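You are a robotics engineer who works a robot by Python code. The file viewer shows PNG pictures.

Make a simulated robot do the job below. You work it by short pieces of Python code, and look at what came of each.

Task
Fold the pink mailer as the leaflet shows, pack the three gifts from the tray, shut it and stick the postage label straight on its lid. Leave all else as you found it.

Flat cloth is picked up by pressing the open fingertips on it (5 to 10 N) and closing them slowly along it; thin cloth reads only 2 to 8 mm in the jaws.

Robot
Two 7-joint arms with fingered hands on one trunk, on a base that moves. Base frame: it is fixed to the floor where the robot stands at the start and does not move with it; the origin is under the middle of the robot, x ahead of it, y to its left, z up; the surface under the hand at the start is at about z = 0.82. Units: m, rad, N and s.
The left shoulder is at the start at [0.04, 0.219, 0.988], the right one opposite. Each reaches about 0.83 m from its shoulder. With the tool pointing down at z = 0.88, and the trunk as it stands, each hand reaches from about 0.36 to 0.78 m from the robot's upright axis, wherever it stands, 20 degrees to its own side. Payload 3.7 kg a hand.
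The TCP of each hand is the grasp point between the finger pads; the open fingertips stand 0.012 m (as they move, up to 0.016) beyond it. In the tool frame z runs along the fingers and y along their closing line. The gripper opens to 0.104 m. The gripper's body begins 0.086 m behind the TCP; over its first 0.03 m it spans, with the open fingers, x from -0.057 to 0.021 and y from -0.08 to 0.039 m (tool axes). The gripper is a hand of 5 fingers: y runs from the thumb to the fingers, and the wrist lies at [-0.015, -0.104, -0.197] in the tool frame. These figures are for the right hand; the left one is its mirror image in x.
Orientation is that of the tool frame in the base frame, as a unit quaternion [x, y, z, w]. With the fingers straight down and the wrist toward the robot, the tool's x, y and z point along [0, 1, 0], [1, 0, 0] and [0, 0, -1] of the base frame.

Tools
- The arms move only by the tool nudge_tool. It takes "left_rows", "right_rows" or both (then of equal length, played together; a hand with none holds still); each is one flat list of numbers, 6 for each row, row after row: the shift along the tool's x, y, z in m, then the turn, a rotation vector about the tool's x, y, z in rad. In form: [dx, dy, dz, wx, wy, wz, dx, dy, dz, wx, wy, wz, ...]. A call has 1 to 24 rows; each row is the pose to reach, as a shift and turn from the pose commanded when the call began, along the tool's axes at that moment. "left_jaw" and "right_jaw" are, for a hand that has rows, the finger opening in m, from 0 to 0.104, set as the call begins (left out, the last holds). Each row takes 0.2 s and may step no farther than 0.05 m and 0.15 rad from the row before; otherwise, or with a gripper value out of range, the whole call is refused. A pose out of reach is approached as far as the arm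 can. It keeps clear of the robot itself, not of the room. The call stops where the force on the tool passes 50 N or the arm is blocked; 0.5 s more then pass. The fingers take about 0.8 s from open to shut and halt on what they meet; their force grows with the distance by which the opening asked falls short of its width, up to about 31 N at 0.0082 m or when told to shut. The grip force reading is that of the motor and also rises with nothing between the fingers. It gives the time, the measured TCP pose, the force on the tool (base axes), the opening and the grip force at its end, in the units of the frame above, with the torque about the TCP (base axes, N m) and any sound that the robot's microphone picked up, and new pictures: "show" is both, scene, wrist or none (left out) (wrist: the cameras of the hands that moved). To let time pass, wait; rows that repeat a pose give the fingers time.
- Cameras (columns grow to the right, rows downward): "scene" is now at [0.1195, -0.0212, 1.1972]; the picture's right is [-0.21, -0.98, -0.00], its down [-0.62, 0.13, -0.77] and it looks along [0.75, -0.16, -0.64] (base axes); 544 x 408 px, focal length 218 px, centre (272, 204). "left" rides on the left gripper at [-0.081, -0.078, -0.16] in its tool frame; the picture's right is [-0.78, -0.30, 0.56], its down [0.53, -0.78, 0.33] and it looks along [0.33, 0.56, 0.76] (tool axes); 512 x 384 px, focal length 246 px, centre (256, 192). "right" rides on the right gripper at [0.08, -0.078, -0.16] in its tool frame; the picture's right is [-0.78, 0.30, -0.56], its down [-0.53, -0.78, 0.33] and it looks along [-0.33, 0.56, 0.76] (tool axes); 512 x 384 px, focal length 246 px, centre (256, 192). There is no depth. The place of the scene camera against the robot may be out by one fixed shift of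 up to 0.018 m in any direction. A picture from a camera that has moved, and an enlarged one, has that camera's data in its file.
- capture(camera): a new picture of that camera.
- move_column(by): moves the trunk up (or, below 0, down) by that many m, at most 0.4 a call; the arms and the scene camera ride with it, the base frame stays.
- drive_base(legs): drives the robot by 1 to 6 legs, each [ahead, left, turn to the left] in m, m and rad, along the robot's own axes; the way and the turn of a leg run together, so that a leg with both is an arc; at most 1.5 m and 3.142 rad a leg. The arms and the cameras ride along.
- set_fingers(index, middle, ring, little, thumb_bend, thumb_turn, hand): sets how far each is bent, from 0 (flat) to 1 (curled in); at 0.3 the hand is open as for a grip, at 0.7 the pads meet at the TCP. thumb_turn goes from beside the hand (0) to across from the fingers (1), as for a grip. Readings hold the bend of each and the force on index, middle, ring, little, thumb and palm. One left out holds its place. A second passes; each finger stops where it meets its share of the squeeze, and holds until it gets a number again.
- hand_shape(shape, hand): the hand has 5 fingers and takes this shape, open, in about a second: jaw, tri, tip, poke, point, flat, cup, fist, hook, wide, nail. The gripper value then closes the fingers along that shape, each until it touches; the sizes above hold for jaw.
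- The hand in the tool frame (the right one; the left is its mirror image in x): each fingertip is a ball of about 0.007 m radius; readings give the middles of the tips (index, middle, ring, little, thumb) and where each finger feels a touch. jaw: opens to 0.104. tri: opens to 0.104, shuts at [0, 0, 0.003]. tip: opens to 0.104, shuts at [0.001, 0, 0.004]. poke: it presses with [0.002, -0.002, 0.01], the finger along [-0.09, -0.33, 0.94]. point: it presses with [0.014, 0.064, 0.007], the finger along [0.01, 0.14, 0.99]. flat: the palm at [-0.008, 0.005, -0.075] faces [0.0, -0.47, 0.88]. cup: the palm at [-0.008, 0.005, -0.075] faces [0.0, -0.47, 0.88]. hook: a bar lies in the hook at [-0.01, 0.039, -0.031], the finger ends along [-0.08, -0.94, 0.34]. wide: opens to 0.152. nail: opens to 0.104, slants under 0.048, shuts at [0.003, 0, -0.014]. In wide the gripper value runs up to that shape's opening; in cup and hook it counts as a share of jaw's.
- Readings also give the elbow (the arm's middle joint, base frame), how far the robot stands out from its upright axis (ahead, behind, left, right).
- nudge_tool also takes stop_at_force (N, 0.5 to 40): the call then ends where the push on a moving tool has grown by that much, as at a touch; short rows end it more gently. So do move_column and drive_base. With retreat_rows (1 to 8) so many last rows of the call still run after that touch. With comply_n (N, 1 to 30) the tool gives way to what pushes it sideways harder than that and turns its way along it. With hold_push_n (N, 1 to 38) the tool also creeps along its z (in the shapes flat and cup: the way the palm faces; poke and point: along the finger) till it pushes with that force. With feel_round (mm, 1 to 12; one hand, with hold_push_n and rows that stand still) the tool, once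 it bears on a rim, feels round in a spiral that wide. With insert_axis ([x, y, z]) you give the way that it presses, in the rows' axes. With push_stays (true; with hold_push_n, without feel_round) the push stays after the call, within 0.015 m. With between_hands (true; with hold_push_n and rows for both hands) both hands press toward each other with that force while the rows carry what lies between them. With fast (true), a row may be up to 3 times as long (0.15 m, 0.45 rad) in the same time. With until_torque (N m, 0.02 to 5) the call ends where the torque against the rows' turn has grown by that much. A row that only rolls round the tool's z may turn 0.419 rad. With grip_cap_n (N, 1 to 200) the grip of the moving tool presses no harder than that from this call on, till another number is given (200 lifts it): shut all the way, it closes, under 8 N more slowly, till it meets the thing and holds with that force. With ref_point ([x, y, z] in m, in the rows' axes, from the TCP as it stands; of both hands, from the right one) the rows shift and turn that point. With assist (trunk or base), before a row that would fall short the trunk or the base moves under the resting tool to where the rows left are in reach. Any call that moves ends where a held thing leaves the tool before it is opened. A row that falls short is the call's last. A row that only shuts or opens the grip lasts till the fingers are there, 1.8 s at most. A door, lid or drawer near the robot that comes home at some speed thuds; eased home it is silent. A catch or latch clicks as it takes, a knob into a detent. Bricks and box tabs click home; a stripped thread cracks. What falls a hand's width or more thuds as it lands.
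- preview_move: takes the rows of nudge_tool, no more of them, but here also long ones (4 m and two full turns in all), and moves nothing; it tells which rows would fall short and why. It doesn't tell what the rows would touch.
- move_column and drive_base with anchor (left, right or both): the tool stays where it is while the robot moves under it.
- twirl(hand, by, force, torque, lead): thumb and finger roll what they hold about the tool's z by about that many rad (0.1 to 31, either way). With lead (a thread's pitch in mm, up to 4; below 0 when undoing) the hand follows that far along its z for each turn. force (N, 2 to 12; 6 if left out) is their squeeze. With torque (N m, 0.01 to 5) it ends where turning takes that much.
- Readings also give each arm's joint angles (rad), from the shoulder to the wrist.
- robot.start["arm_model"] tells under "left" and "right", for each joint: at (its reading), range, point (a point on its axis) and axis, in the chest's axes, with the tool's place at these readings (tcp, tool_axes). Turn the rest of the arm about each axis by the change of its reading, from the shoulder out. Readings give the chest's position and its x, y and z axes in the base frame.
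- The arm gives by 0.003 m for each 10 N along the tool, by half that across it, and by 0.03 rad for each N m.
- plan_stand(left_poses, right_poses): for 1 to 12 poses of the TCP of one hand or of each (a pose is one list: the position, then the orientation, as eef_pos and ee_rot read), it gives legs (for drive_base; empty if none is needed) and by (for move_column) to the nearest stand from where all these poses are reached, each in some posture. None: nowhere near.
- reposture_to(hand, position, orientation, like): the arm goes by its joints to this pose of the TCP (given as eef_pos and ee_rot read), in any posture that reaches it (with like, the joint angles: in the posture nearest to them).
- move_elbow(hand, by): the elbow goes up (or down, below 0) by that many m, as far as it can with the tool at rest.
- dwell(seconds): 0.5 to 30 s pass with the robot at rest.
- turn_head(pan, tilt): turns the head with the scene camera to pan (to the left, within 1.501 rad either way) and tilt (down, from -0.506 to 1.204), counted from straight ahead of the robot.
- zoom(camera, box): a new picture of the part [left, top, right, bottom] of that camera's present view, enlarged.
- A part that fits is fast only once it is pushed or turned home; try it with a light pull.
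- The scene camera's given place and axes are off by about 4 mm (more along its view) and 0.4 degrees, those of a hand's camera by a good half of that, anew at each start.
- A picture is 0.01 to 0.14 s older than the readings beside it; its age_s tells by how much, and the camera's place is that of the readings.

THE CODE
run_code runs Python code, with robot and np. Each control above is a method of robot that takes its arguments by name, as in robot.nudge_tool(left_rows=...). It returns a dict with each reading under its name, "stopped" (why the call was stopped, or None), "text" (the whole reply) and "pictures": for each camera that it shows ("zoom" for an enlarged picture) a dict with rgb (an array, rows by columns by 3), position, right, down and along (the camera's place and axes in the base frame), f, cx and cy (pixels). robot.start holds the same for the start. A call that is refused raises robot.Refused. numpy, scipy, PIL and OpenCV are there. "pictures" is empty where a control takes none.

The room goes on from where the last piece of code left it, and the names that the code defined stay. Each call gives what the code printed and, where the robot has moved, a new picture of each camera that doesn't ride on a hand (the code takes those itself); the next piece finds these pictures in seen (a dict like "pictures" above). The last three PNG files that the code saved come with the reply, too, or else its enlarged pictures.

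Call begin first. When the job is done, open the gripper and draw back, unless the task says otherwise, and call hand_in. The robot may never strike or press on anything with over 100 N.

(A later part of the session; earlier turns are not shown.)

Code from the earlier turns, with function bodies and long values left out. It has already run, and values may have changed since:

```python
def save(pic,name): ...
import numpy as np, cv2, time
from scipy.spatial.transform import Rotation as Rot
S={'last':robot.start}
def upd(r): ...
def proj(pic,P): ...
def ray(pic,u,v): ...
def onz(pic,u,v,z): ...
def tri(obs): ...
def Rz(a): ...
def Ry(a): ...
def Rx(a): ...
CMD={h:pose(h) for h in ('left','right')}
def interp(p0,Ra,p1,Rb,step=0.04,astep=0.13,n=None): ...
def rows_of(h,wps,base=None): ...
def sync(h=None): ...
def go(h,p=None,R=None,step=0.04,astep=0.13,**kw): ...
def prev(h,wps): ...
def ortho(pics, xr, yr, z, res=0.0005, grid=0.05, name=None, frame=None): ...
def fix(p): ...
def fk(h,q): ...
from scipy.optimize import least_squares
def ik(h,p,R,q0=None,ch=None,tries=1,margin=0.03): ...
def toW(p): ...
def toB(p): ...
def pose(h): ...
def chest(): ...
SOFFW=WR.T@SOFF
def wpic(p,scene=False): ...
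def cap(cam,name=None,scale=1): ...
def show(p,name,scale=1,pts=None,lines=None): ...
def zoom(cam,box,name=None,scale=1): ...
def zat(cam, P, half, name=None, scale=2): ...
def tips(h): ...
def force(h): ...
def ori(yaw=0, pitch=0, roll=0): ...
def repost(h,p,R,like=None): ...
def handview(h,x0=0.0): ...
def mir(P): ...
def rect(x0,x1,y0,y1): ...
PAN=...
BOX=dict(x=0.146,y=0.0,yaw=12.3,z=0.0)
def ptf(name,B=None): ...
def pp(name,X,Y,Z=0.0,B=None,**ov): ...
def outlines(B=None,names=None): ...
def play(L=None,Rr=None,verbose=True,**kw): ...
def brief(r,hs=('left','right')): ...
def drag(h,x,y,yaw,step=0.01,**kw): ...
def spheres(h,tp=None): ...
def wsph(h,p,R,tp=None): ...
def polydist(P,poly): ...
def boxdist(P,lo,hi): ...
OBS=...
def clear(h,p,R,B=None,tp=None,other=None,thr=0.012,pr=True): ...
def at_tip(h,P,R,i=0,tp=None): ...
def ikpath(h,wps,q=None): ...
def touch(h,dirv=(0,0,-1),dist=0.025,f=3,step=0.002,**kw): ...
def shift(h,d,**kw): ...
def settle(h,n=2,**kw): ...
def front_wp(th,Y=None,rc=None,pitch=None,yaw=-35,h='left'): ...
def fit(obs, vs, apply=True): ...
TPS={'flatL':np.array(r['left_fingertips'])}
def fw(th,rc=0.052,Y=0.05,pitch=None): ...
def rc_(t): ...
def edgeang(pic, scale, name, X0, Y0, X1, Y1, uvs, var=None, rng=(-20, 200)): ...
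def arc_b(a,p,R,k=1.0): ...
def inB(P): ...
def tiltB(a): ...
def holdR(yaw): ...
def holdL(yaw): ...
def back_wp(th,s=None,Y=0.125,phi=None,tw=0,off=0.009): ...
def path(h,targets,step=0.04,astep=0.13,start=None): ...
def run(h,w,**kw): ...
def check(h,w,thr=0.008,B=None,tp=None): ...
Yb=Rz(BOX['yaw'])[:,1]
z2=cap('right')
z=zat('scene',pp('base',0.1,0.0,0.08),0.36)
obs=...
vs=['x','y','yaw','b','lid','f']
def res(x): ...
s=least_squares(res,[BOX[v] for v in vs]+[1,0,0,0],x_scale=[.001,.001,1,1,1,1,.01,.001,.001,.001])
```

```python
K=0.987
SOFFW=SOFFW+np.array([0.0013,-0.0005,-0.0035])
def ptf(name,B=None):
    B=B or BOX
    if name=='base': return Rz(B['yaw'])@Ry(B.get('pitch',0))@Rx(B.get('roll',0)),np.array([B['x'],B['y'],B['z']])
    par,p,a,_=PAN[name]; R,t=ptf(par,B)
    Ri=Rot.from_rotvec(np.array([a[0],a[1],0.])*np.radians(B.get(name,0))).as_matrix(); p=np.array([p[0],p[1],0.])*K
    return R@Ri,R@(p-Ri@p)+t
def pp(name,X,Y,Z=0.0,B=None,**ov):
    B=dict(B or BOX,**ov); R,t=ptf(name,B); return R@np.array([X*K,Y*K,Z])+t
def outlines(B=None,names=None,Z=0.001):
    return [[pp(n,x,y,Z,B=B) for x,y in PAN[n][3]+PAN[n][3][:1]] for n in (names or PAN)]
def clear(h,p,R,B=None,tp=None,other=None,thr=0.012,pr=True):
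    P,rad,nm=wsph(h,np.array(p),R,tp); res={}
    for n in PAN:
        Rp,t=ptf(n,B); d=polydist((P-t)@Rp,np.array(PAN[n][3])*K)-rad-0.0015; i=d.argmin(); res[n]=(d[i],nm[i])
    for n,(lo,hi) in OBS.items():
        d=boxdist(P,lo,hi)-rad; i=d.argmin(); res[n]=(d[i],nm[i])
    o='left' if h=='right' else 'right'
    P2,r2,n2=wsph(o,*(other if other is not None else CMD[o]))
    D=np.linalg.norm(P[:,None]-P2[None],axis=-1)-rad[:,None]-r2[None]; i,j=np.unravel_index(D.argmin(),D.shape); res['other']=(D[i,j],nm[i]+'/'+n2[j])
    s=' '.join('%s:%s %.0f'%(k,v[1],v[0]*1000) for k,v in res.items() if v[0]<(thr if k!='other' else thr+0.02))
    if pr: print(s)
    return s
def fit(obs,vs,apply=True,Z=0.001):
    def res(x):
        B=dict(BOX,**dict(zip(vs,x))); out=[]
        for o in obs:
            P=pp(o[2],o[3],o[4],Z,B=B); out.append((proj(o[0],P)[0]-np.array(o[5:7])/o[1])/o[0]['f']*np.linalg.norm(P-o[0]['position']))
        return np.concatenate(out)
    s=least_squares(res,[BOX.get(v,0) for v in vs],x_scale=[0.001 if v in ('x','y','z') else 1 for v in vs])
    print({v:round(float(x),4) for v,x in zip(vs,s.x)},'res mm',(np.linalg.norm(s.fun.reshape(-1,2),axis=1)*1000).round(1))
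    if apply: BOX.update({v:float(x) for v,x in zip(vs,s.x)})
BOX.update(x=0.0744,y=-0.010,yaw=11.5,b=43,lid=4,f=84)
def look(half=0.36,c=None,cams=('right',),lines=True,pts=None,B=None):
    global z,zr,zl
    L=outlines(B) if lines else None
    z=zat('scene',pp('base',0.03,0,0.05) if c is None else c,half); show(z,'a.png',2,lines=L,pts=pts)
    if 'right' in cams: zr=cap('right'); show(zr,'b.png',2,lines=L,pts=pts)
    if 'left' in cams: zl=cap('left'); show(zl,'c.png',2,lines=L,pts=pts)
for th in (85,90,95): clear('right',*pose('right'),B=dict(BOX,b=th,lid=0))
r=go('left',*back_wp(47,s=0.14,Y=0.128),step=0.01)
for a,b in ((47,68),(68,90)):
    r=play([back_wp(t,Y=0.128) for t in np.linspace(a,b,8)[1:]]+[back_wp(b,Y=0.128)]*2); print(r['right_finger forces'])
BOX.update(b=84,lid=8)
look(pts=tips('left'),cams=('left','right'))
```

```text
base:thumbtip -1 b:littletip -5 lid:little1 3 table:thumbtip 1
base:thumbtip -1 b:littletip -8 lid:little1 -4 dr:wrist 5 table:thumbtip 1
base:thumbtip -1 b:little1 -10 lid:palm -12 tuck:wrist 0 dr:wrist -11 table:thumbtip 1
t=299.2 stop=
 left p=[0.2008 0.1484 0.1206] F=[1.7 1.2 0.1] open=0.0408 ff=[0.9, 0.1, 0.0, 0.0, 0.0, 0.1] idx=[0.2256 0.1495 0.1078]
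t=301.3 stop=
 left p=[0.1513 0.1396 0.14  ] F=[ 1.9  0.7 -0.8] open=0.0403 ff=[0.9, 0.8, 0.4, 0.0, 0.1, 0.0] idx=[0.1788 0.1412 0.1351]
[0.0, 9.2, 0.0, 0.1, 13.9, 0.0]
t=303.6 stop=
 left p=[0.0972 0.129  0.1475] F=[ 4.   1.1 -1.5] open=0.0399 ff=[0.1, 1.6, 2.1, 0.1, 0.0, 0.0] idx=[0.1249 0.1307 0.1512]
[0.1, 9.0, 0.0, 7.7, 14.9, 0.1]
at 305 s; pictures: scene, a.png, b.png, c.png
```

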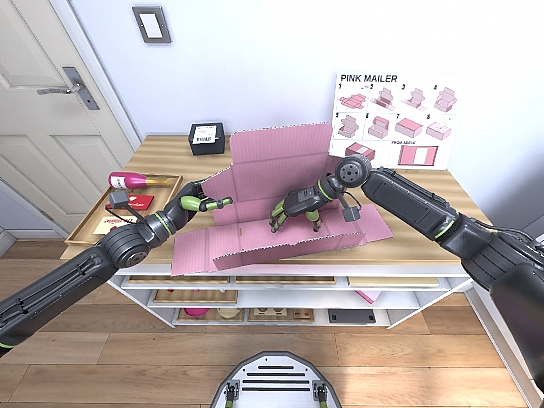

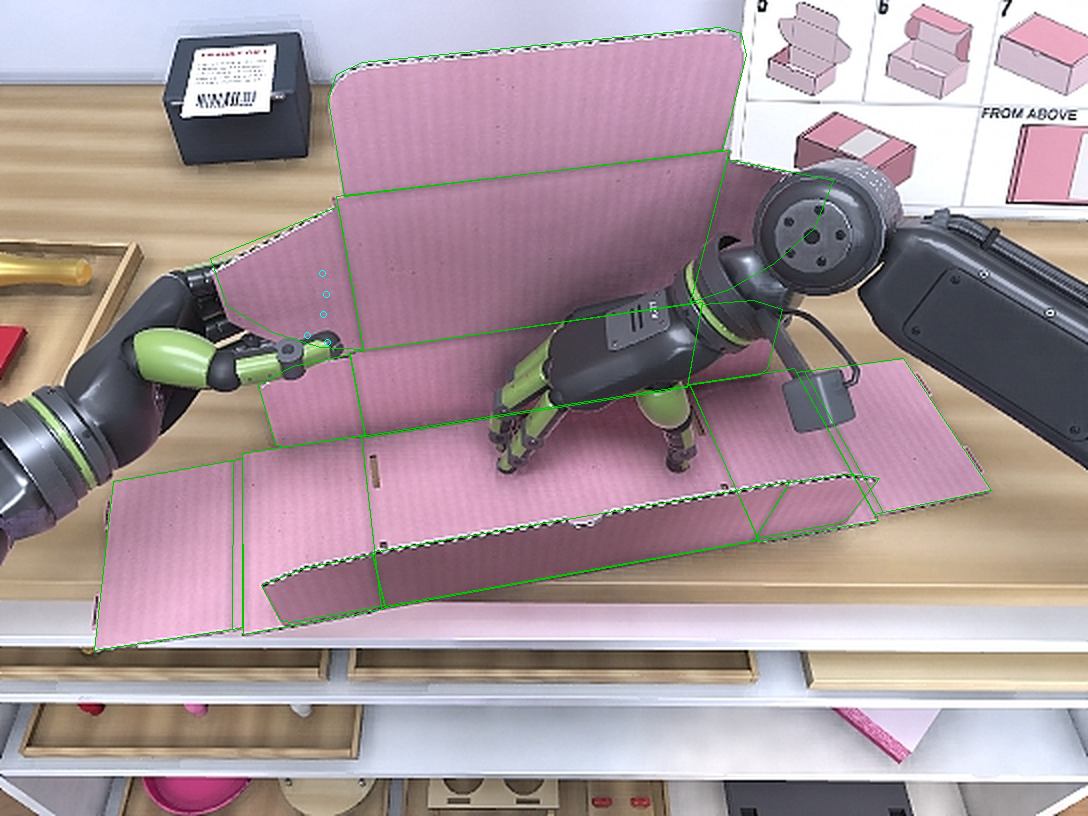

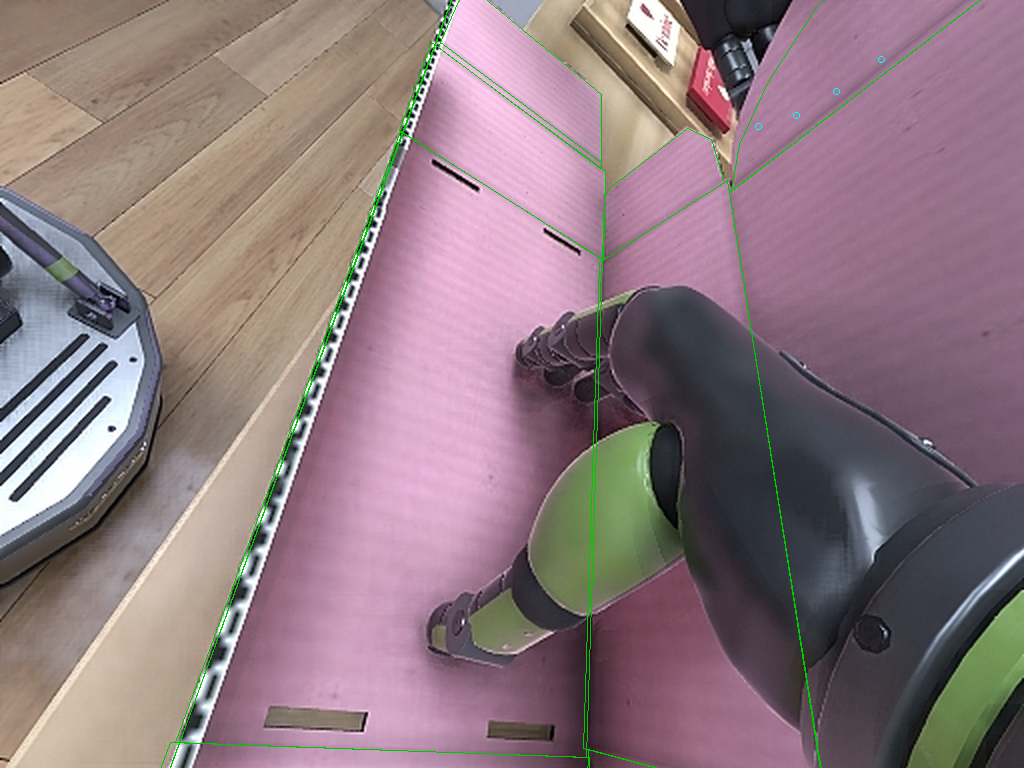

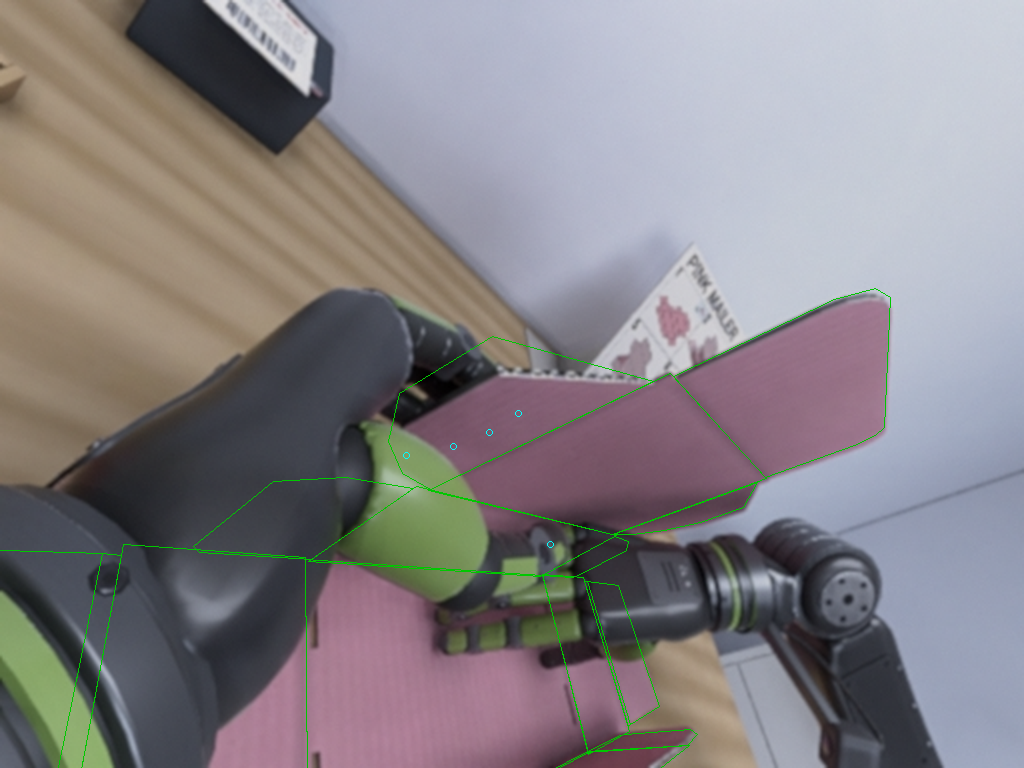

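```python
r=play([back_wp(t,Y=0.128) for t in np.linspace(90,50,9)[1:]])
BOX.update(b=53,lid=0)
r=shift('right',[0,0,0.025],step=0.01)
Ph=pp('base',-0.008,-0.238,0.0115); Rh=holdR(BOX['yaw']+50)
W=path('right',[(CMD['right'][0]+Rz(BOX['yaw'])@np.array([-0.01,-0.10,0.01]),CMD['right'][1]),(Ph+[0,0,0.025],Rh)]); check('right',W)
print(inB(Ph+np.array(S['last']['right_fingertips'])@Rh.T))
for th in (100,126): clear('right',Ph,Rh,B=dict(BOX,b=th,lid=10),thr=0.02)
r=run('right',W,right_jaw=0.104)
look(pts=tips('right'),cams=('left','right'))
```

```text
t=309.0 stop=
 left p=[0.1933 0.1479 0.1266] F=[-0.2  0.  -0.6] open=0.0398 ff=[0.0, 0.1, 0.0, 0.1, 0.0, 0.0] idx=[0.2186 0.149  0.1149]
t=310.2 stop=
 right p=[ 0.0922 -0.0427  0.0249] F=[-0.7 -0.3  0. ] open=0.1041 ff=[0.1, 0.0, 0.1, 0.0, 0.1, 0.0] idx=[0.0871 0.0163 0.0234]
every row is in reach
[[ 0.0255 -0.1859  0.01  ]
 [ 0.039  -0.1974  0.0092]
 [ 0.0514 -0.208   0.0124]
 [ 0.0596 -0.2211  0.0299]
 [-0.0458 -0.2804  0.0078]]
ebr:middle1 12 sor:middletip 1 spr:ringtip 4 sir:thumbtip -2 table:thumbtip 0
ebr:middle2 5 sor:middletip 1 spr:ringtip 4 sir:thumbtip -2 table:thumbtip 0
t=312.1 stop=
 right p=[ 0.1113 -0.2427  0.0361] F=[-0.5  0.8  0.6] open=0.1030 ff=[0.0, 0.1, 0.0, 0.1, 0.0, 0.1] idx=[ 0.1343 -0.1881  0.0352]
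at 312 s; pictures: scene, a.png, b.png, c.png
```

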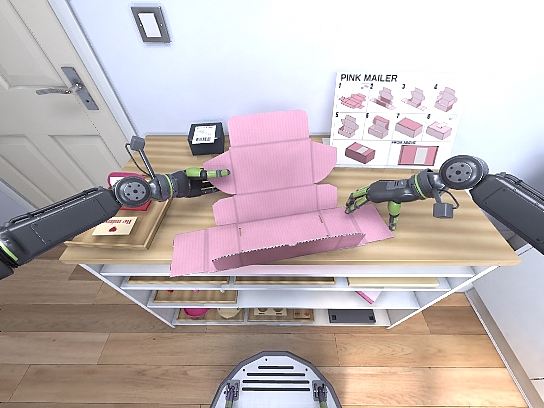

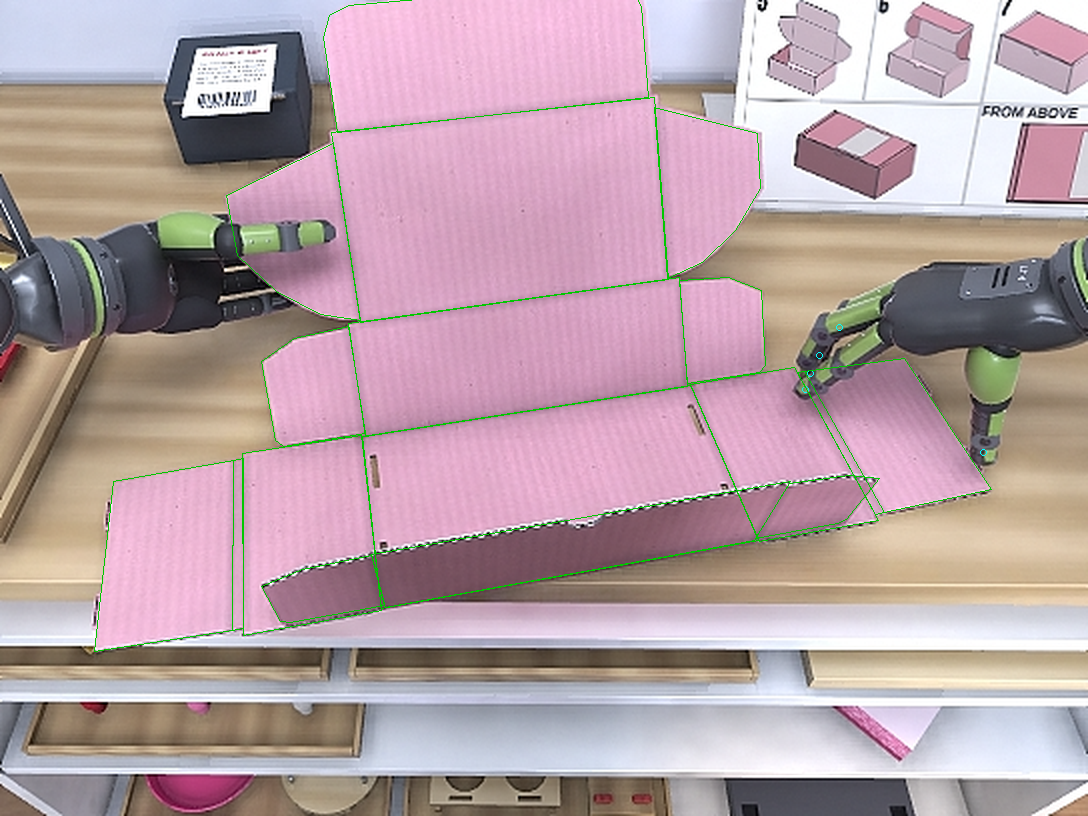

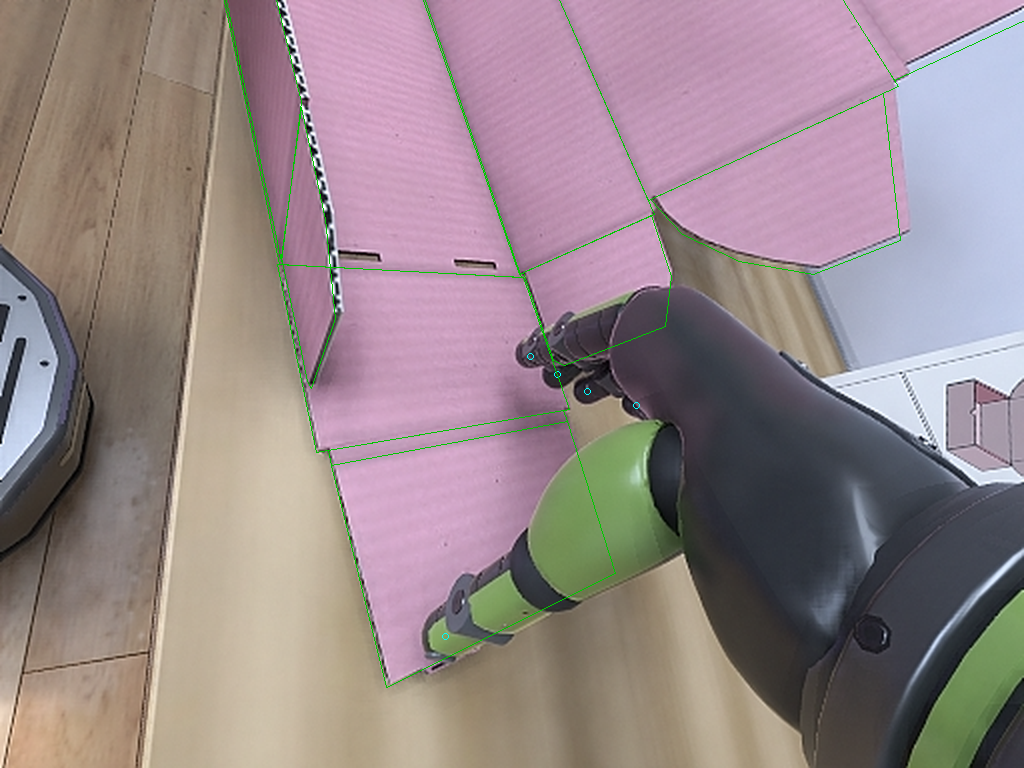

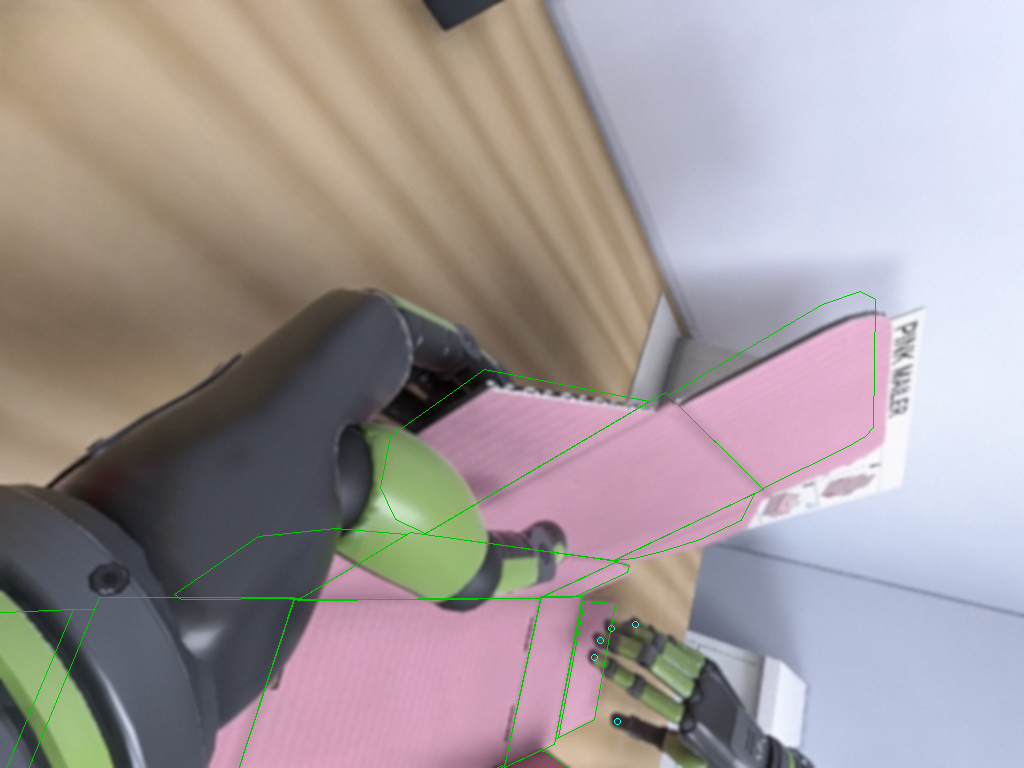

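```python
def press(h,F,dist=0.035):
    r=touch(h,f=3,dist=dist,verbose=False)
    for k in range(4):
        f=force(h)[2]
        if f>F-2: break
        r=shift(h,[0,0,-min(0.012,(F-f)/1800)],step=0.003,verbose=False); r=settle(h,1,verbose=False)
    brief(r,[h]); return r
r=press('right',32)
for a,b in ((52,85),(85,108)):
    r=play([back_wp(t,Y=0.128) for t in np.linspace(a,b,9)[1:]]+[back_wp(b,Y=0.128)]*2); print(r['right_finger forces'],force('right'))
BOX.update(b=102,lid=8)
look(pts=tips('left'),cams=('left','right'))
```

```text
! right err 0.0098 0.006
 ! right err 0.0166 0.015
t=318.7 stop=
 right p=[ 0.1126 -0.2426  0.0125] F=[-2.8 -3.3 30.1] open=0.0958 ff=[0.1, 12.5, 0.1, 0.0, 17.2, 0.1] idx=[ 0.1357 -0.188   0.0113]
t=321.8 stop=
 left p=[0.1085 0.1308 0.149 ] F=[ 1.3 -0.1  0.4] open=0.0403 ff=[0.1, 0.2, 0.8, 0.1, 0.1, 0.0] idx=[0.1363 0.1323 0.1508]
[0.1, 12.3, 0.0, 0.1, 16.9, 0.0] [-4.5457 -2.5272 29.    ]
t=324.2 stop=
 left p=[0.054  0.1198 0.14  ] F=[ 2.7  0.9 -0.6] open=0.0402 ff=[0.0, 0.1, 1.5, 0.2, 0.0, 0.0] idx=[0.0803 0.1212 0.1492]
[0.0, 13.3, 0.0, 0.1, 15.6, 0.0] [-2.3103 -2.4723 28.8   ]
at 326 s; pictures: scene, a.png, b.png, c.png
```

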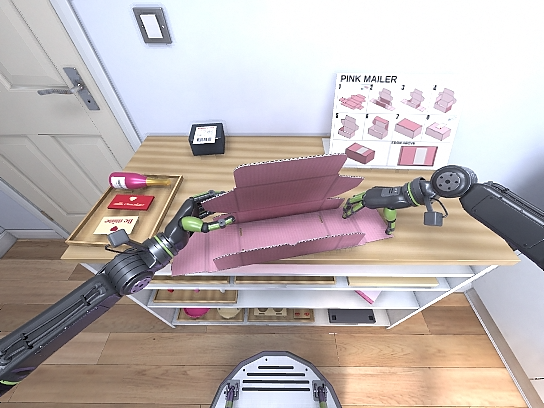

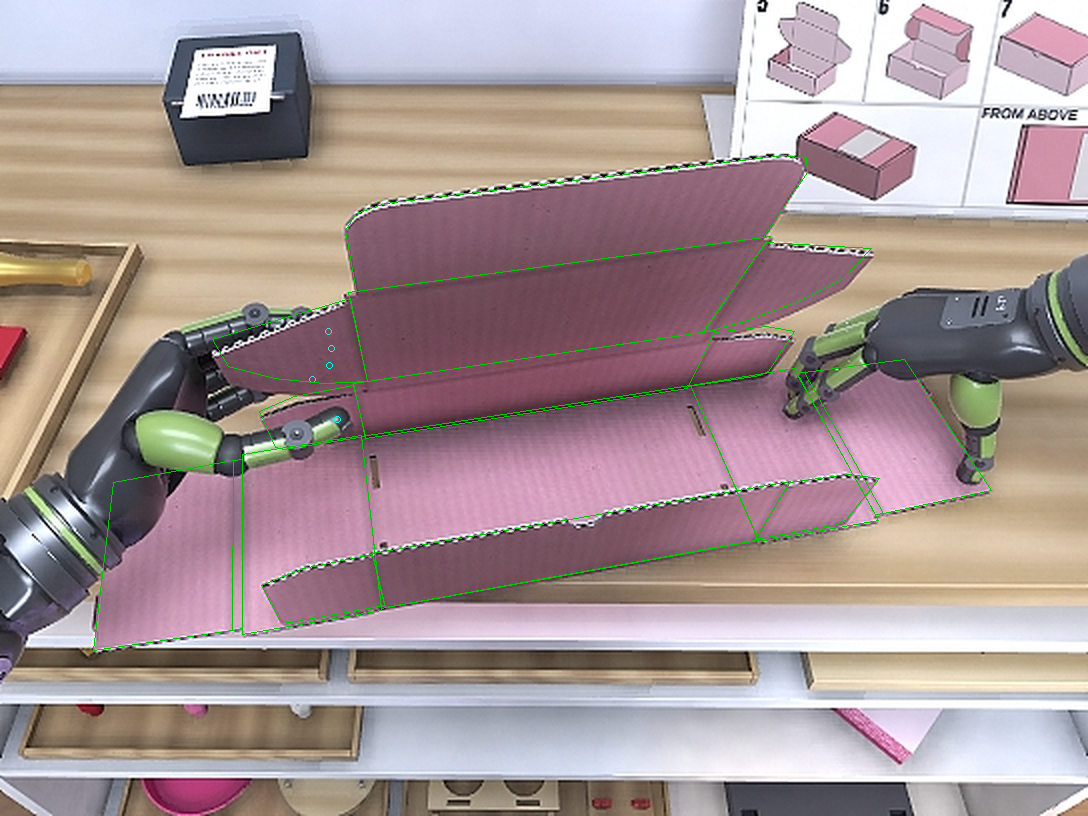

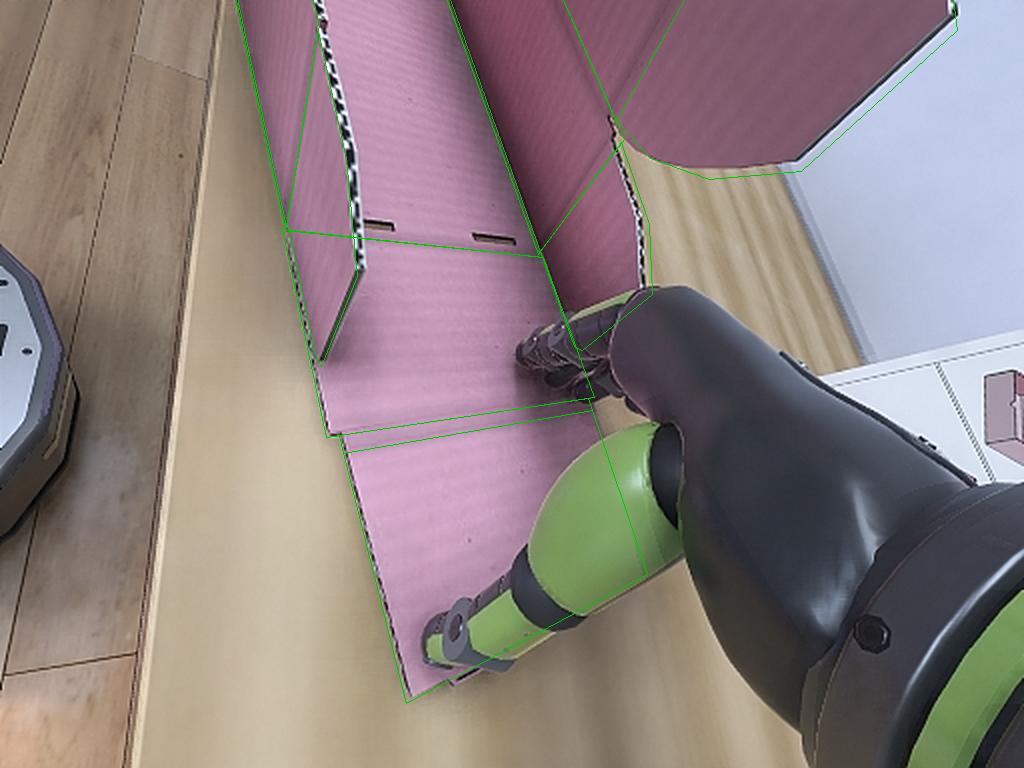

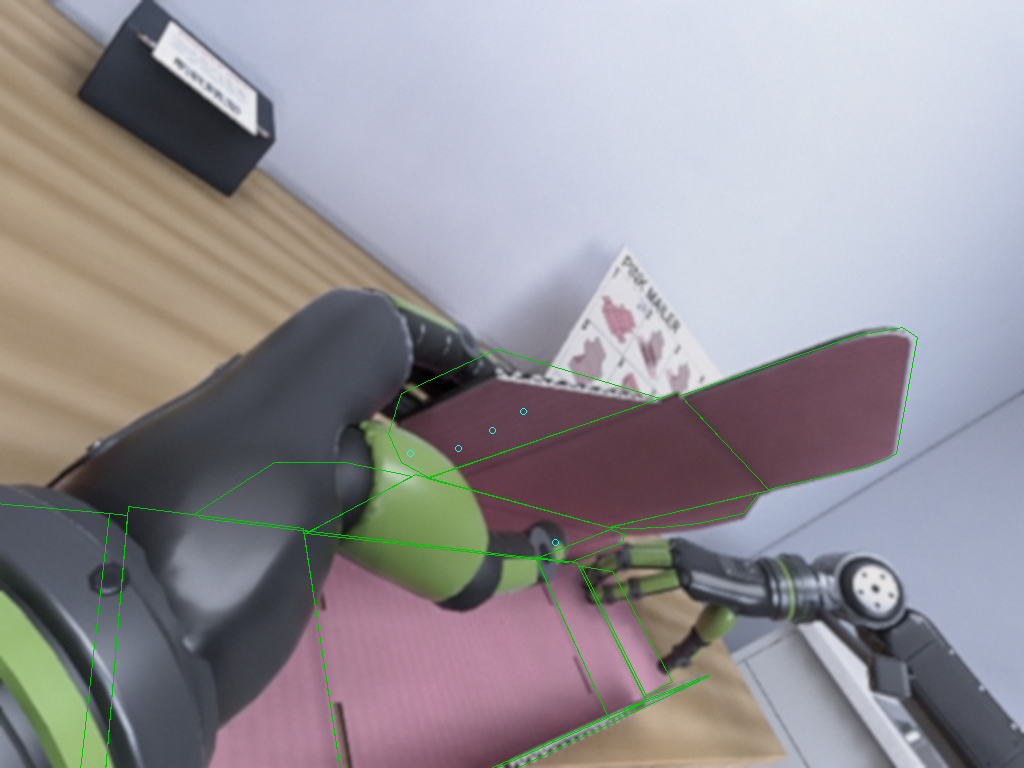

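```python
def bw(t): return back_wp(t,Y=0.128,phi=np.interp(t,[20,90,108,130],[28,85,96.5,116]))
for t in (120,130): clear('left',*bw(t),B=dict(BOX,b=t-4,lid=5),thr=0.015)
w=[bw(t) for t in np.linspace(108,130,9)[1:]]
print(robot.preview_move(left_rows=rows_of('left',w))['text'][:200])
r=play(w+[bw(130)]*2); print(r['right_finger forces'],force('right'))
BOX.update(b=126,lid=5)
look(pts=tips('left'),cams=('right',))
import shutil; shutil.copy('b.png','c.png')
r=play([bw(t) for t in np.linspace(130,84,12)[1:]]+[bw(84)]*2)
BOX.update(b=90,lid=0)
look(pts=tips('left'),cams=('right',))
```

```text
lid:middletip 8 ebl:littletip 14 dl:littletip -8
f:thumbtip 7 lid:middletip 8 efl:thumb2 3 ebl:littletip 14 dl:little2 -8
every row is in reach
left fingertips at the last pose, as now bent (base frame): [[0.352, -0.127, 0.944], [0.359, -0.125, 0.929], [0.366, -0.118, 0.914], [0.369, -0.104, 0.902], [0.308, -0.143, 0.915
t=329.9 stop=
 left p=[0.0069 0.111  0.1071] F=[ 2.1 -0.4  0.3] open=0.0402 ff=[0.1, 0.0, 1.2, 0.8, 0.0, 0.1] idx=[0.0287 0.1115 0.1245]
[0.0, 12.7, 0.0, 0.1, 15.7, 0.0] [-1.6557 -2.17   28.    ]
t=333.9 stop=
 left p=[0.1118 0.1318 0.1474] F=[-0.   1.  -0.2] open=0.0400 ff=[0.0, 0.1, 0.1, 0.1, 0.0, 0.1] idx=[0.1396 0.1333 0.1487]
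at 335 s; pictures: scene, c.png, a.png, b.png
```

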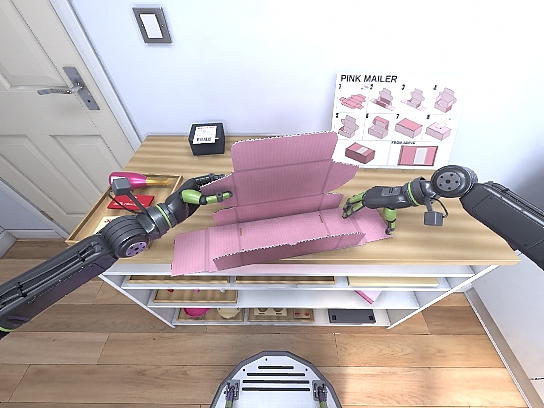

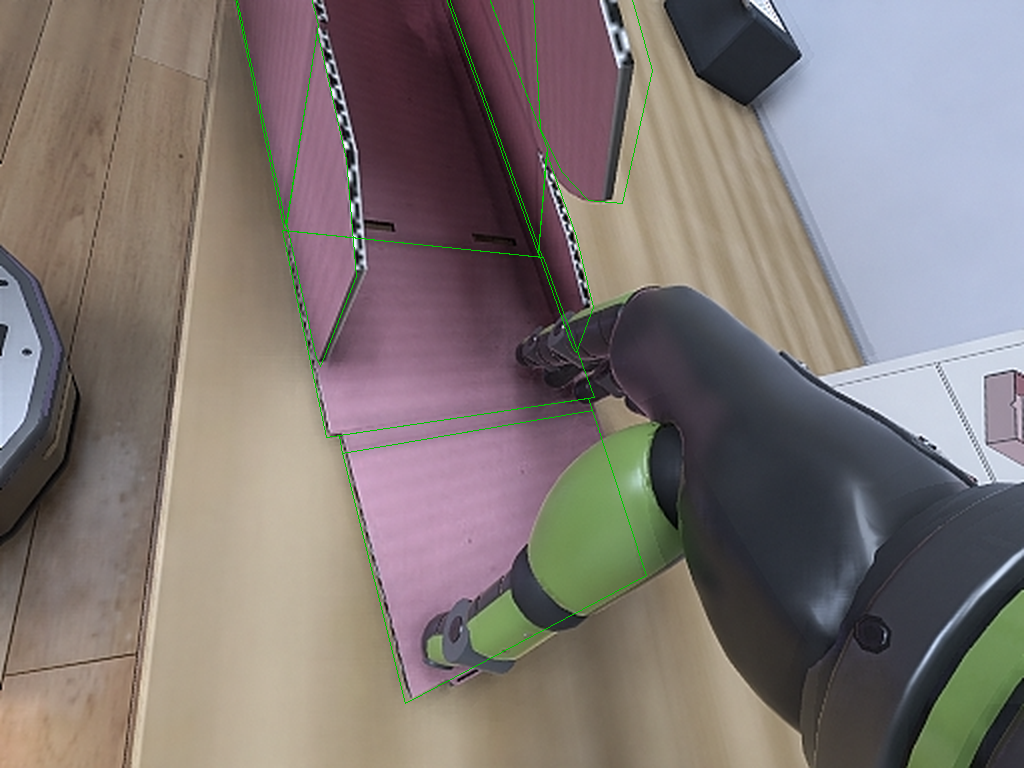

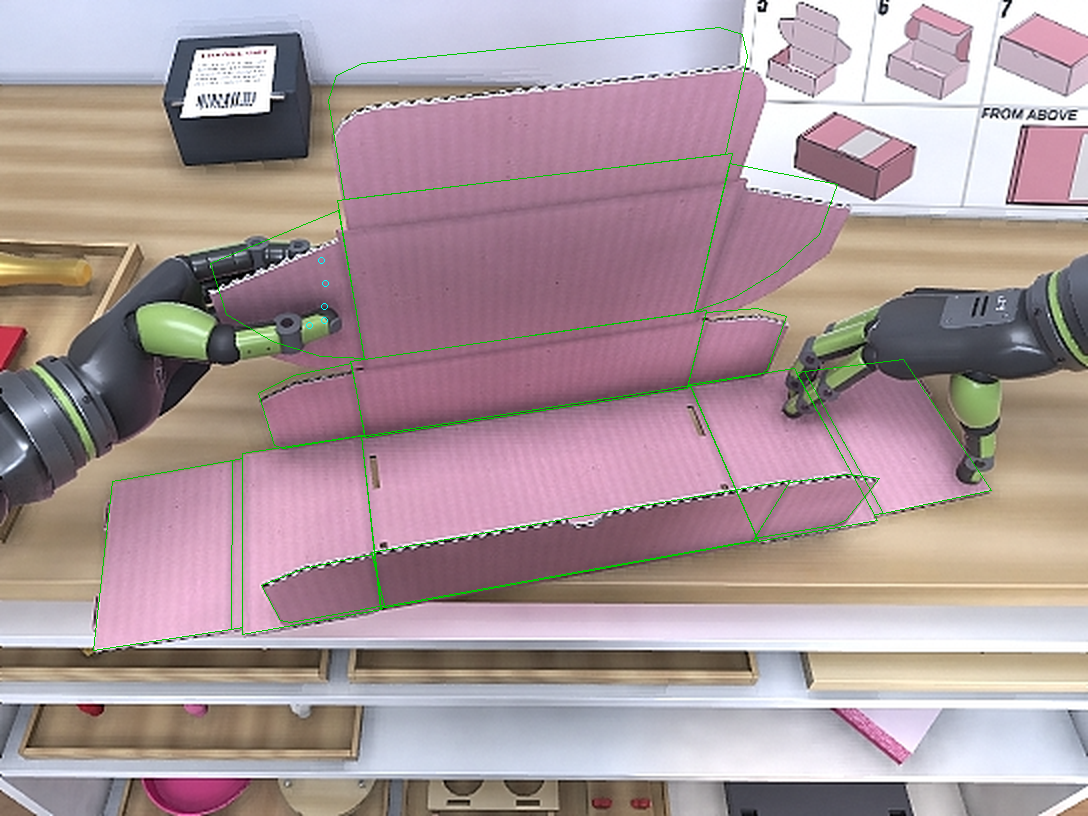

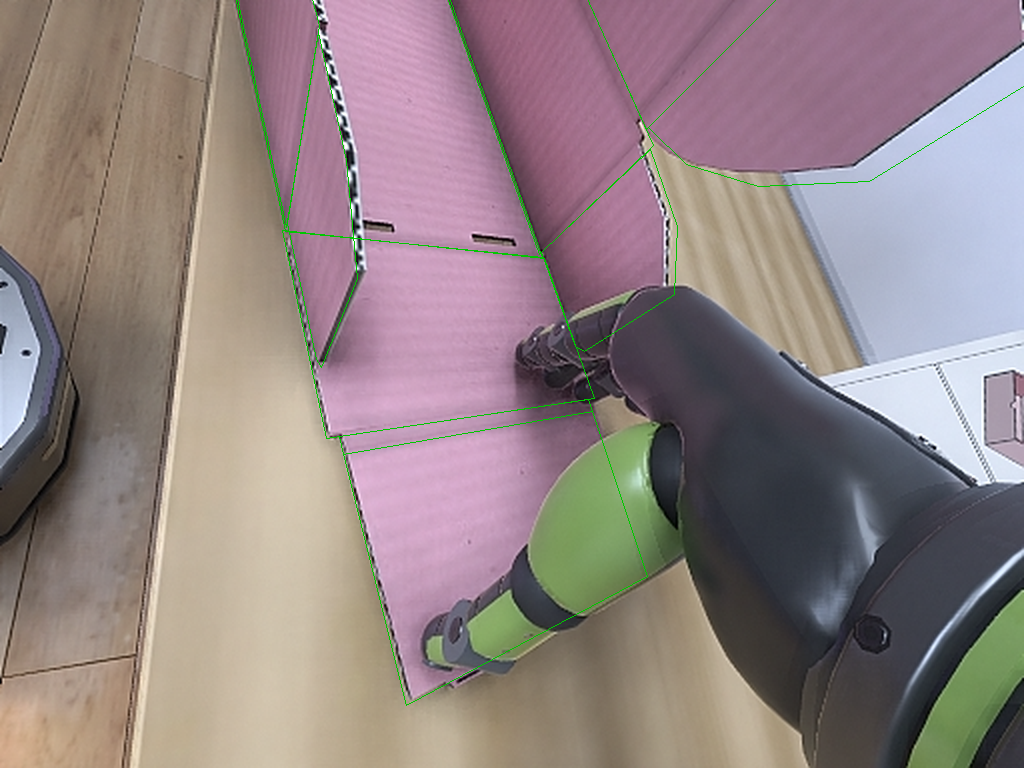

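```python
fit([(zr,2,'dr',0.208,-0.188,855,164),(zr,2,'b',0.151,-0.122,641,122),(z,2,'lid',0.281,-0.113,745,180),(z,2,'lid',0.281,0.113,341,232),(z,2,'ebr',0.133,-0.185,786,320),(z,2,'b',0.151,0.122,353,370),(z,2,'dr',0.248,-0.188,850,207)],['b','lid'])
Yb=Rz(BOX['yaw'])[:,1]
r=shift('left',Yb*0.09,step=0.03)
r=shift('left',[-0.06,0.02,0.05])
upd(robot.hand_shape(shape='flat',hand='left'))
YW=-22
def fw(th,rc=0.06,Y=-0.03,pitch=10):
    return at_tip('left',pp('f',-0.0675-rc,Y,-0.009,f=th),ori(YW,pitch),1,TPS['flatL'])
w1=fw(70)
W=path('left',[(w1[0]+[0.02,0.16,0.08],w1[1]),(w1[0]+[0,0.02,0.06],w1[1]),w1]); check('left',W,tp=TPS['flatL'])
print(len(W)); q=ikpath('left',W+[fw(t) for t in (90,110,130)])
for t in (90,130): clear('left',*fw(t),B=dict(BOX,f=t),tp=TPS['flatL'])
```

```text
{'b': 95.1852, 'lid': 1.8799} res mm [4.8 9.9 1.1 0.8 3.4 0.9 0.8]
t=338.8 stop=
 left p=[0.0949 0.2204 0.1479] F=[-0.2  0.2  0.4] open=0.0400 ff=[0.0, 0.0, 0.0, 0.0, 0.1, 0.1] idx=[0.1227 0.222  0.1492]
t=340.0 stop=
 left p=[0.0334 0.2379 0.1978] F=[ 1.   0.4 -0.1] open=0.0400 ff=[0.0, 0.1, 0.1, 0.1, 0.1, 0.0] idx=[0.0613 0.2396 0.1991]
17 [-0.1106 -0.0206  0.0459] f:ringtip 6
left hand would fall short: row 7, 8, 9, 10, 11, 12, 13, 14, 15, 16, 17, 18, 19 (row 7: joint 4 at its end (1 is at the shoulder); short by 0.005 m and 0.035 rad; another posture of the arm reaches the last pose; with assist the robot looks for a place from which the rows are in reach)
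19
ik err mm [  0.   0.   0.   0.   0.   0.  10.  22.  35.  47.  59.  70.  78.  73.
  73.  82.  98. 111. 128. 116. 109. 107.] [-1.12  2.54  0.74  2.48  0.32 -0.76  2.04]
f:ringtip -4
f:ringtip -1
at 341 s; pictures: scene
```

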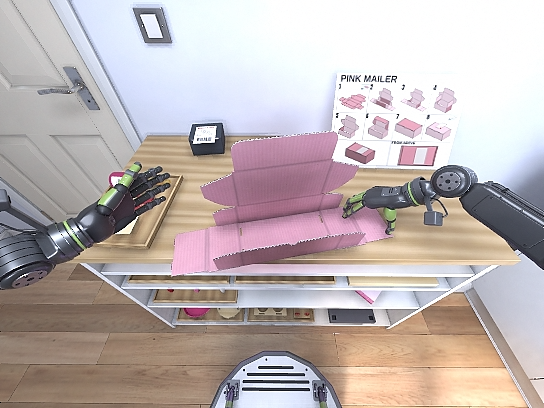

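```python
upd(robot.hand_shape(shape='jaw',hand='left')); r=settle('left',5,left_jaw=0.04); tp=np.array(r['left_fingertips']); print(tp)
def fw(th,rc=0.062,Y=-0.035,pitch=None):
    pitch=np.interp(th,[80,130],[8,14]) if pitch is None else pitch
    return at_tip('left',pp('f',-0.0675-rc,Y,-0.0095,f=th),ori(BOX['yaw']-12,pitch),4,tp)
w1=fw(76)
W=path('left',[(w1[0]+[0.0,0.12,0.09],w1[1]),(w1[0]+[0,0.0,0.06],w1[1]),w1]); check('left',W)
print(len(W)); q=ikpath('left',W+[fw(t) for t in (90,110,130)])
for t in (90,110,130): clear('left',*fw(t),B=dict(BOX,f=t-4))
```

```text
t=346.5 stop=
 left p=[0.0338 0.2379 0.1975] F=[ 0.3  0.1 -0.8] open=0.0403 ff=[0.1, 0.0, 0.1, 0.0, 0.1, 0.0] idx=[0.0613 0.24   0.1987]
[[-0.0058  0.0268  0.0033]
 [ 0.0115  0.027   0.004 ]
 [ 0.0276  0.0271  0.0007]
 [ 0.0428  0.0296 -0.0129]
 [ 0.0001 -0.0278  0.0033]]
17 [ 0.0195 -0.0623  0.0957] f:thumbtip 7
every row is in reach
19
ik err mm [0. 0. 0. 0. 0. 0. 1. 4. 4. 1. 0. 0. 0. 0. 0. 0. 0. 0. 0. 0. 0. 0.] [ 1.3   0.15 -1.62  1.94  0.41 -1.74  1.69]
f:thumbtip -4
f:thumbtip -4
f:thumbtip -4
at 347 s; pictures: scene
```

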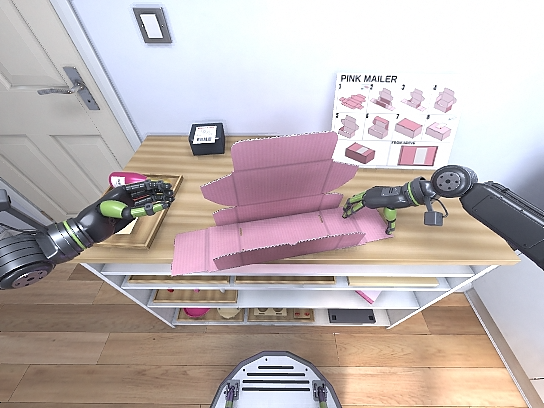

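```python
r=run('left',W); print(r['right_finger forces'])
r=play([fw(t) for t in np.linspace(76,124,14)[1:]]+[fw(124)]*2); print(r['right_finger forces'],force('right'),inB(tips('left')[4]),r['left_fingertips'][4])
BOX['f']=120
look(pts=tips('left'),cams=('right','left'))
```

```text
t=353.9 stop=
 left p=[ 0.0179 -0.0611  0.0643] F=[-0.3 -0.7 -0.7] open=0.0403 ff=[0.1, 0.0, 0.0, 0.0, 0.1, 0.1] idx=[ 0.0448 -0.0671  0.0649]
[0.0, 13.8, 0.0, 0.1, 16.3, 0.0]
t=357.4 stop=
 left p=[ 0.0671 -0.0509  0.0661] F=[-2.9 -0.3  0. ] open=0.0402 ff=[0.1, 0.0, 0.0, 0.1, 2.6, 0.0] idx=[ 0.0939 -0.057   0.0692]
[0.1, 11.8, 0.0, 0.0, 17.5, 0.0] [-1.1142  1.2879 29.7   ] [[-0.0409 -0.033   0.0549]] [0.0001, -0.0278, 0.0033]
at 359 s; pictures: scene, a.png, b.png, c.png
```

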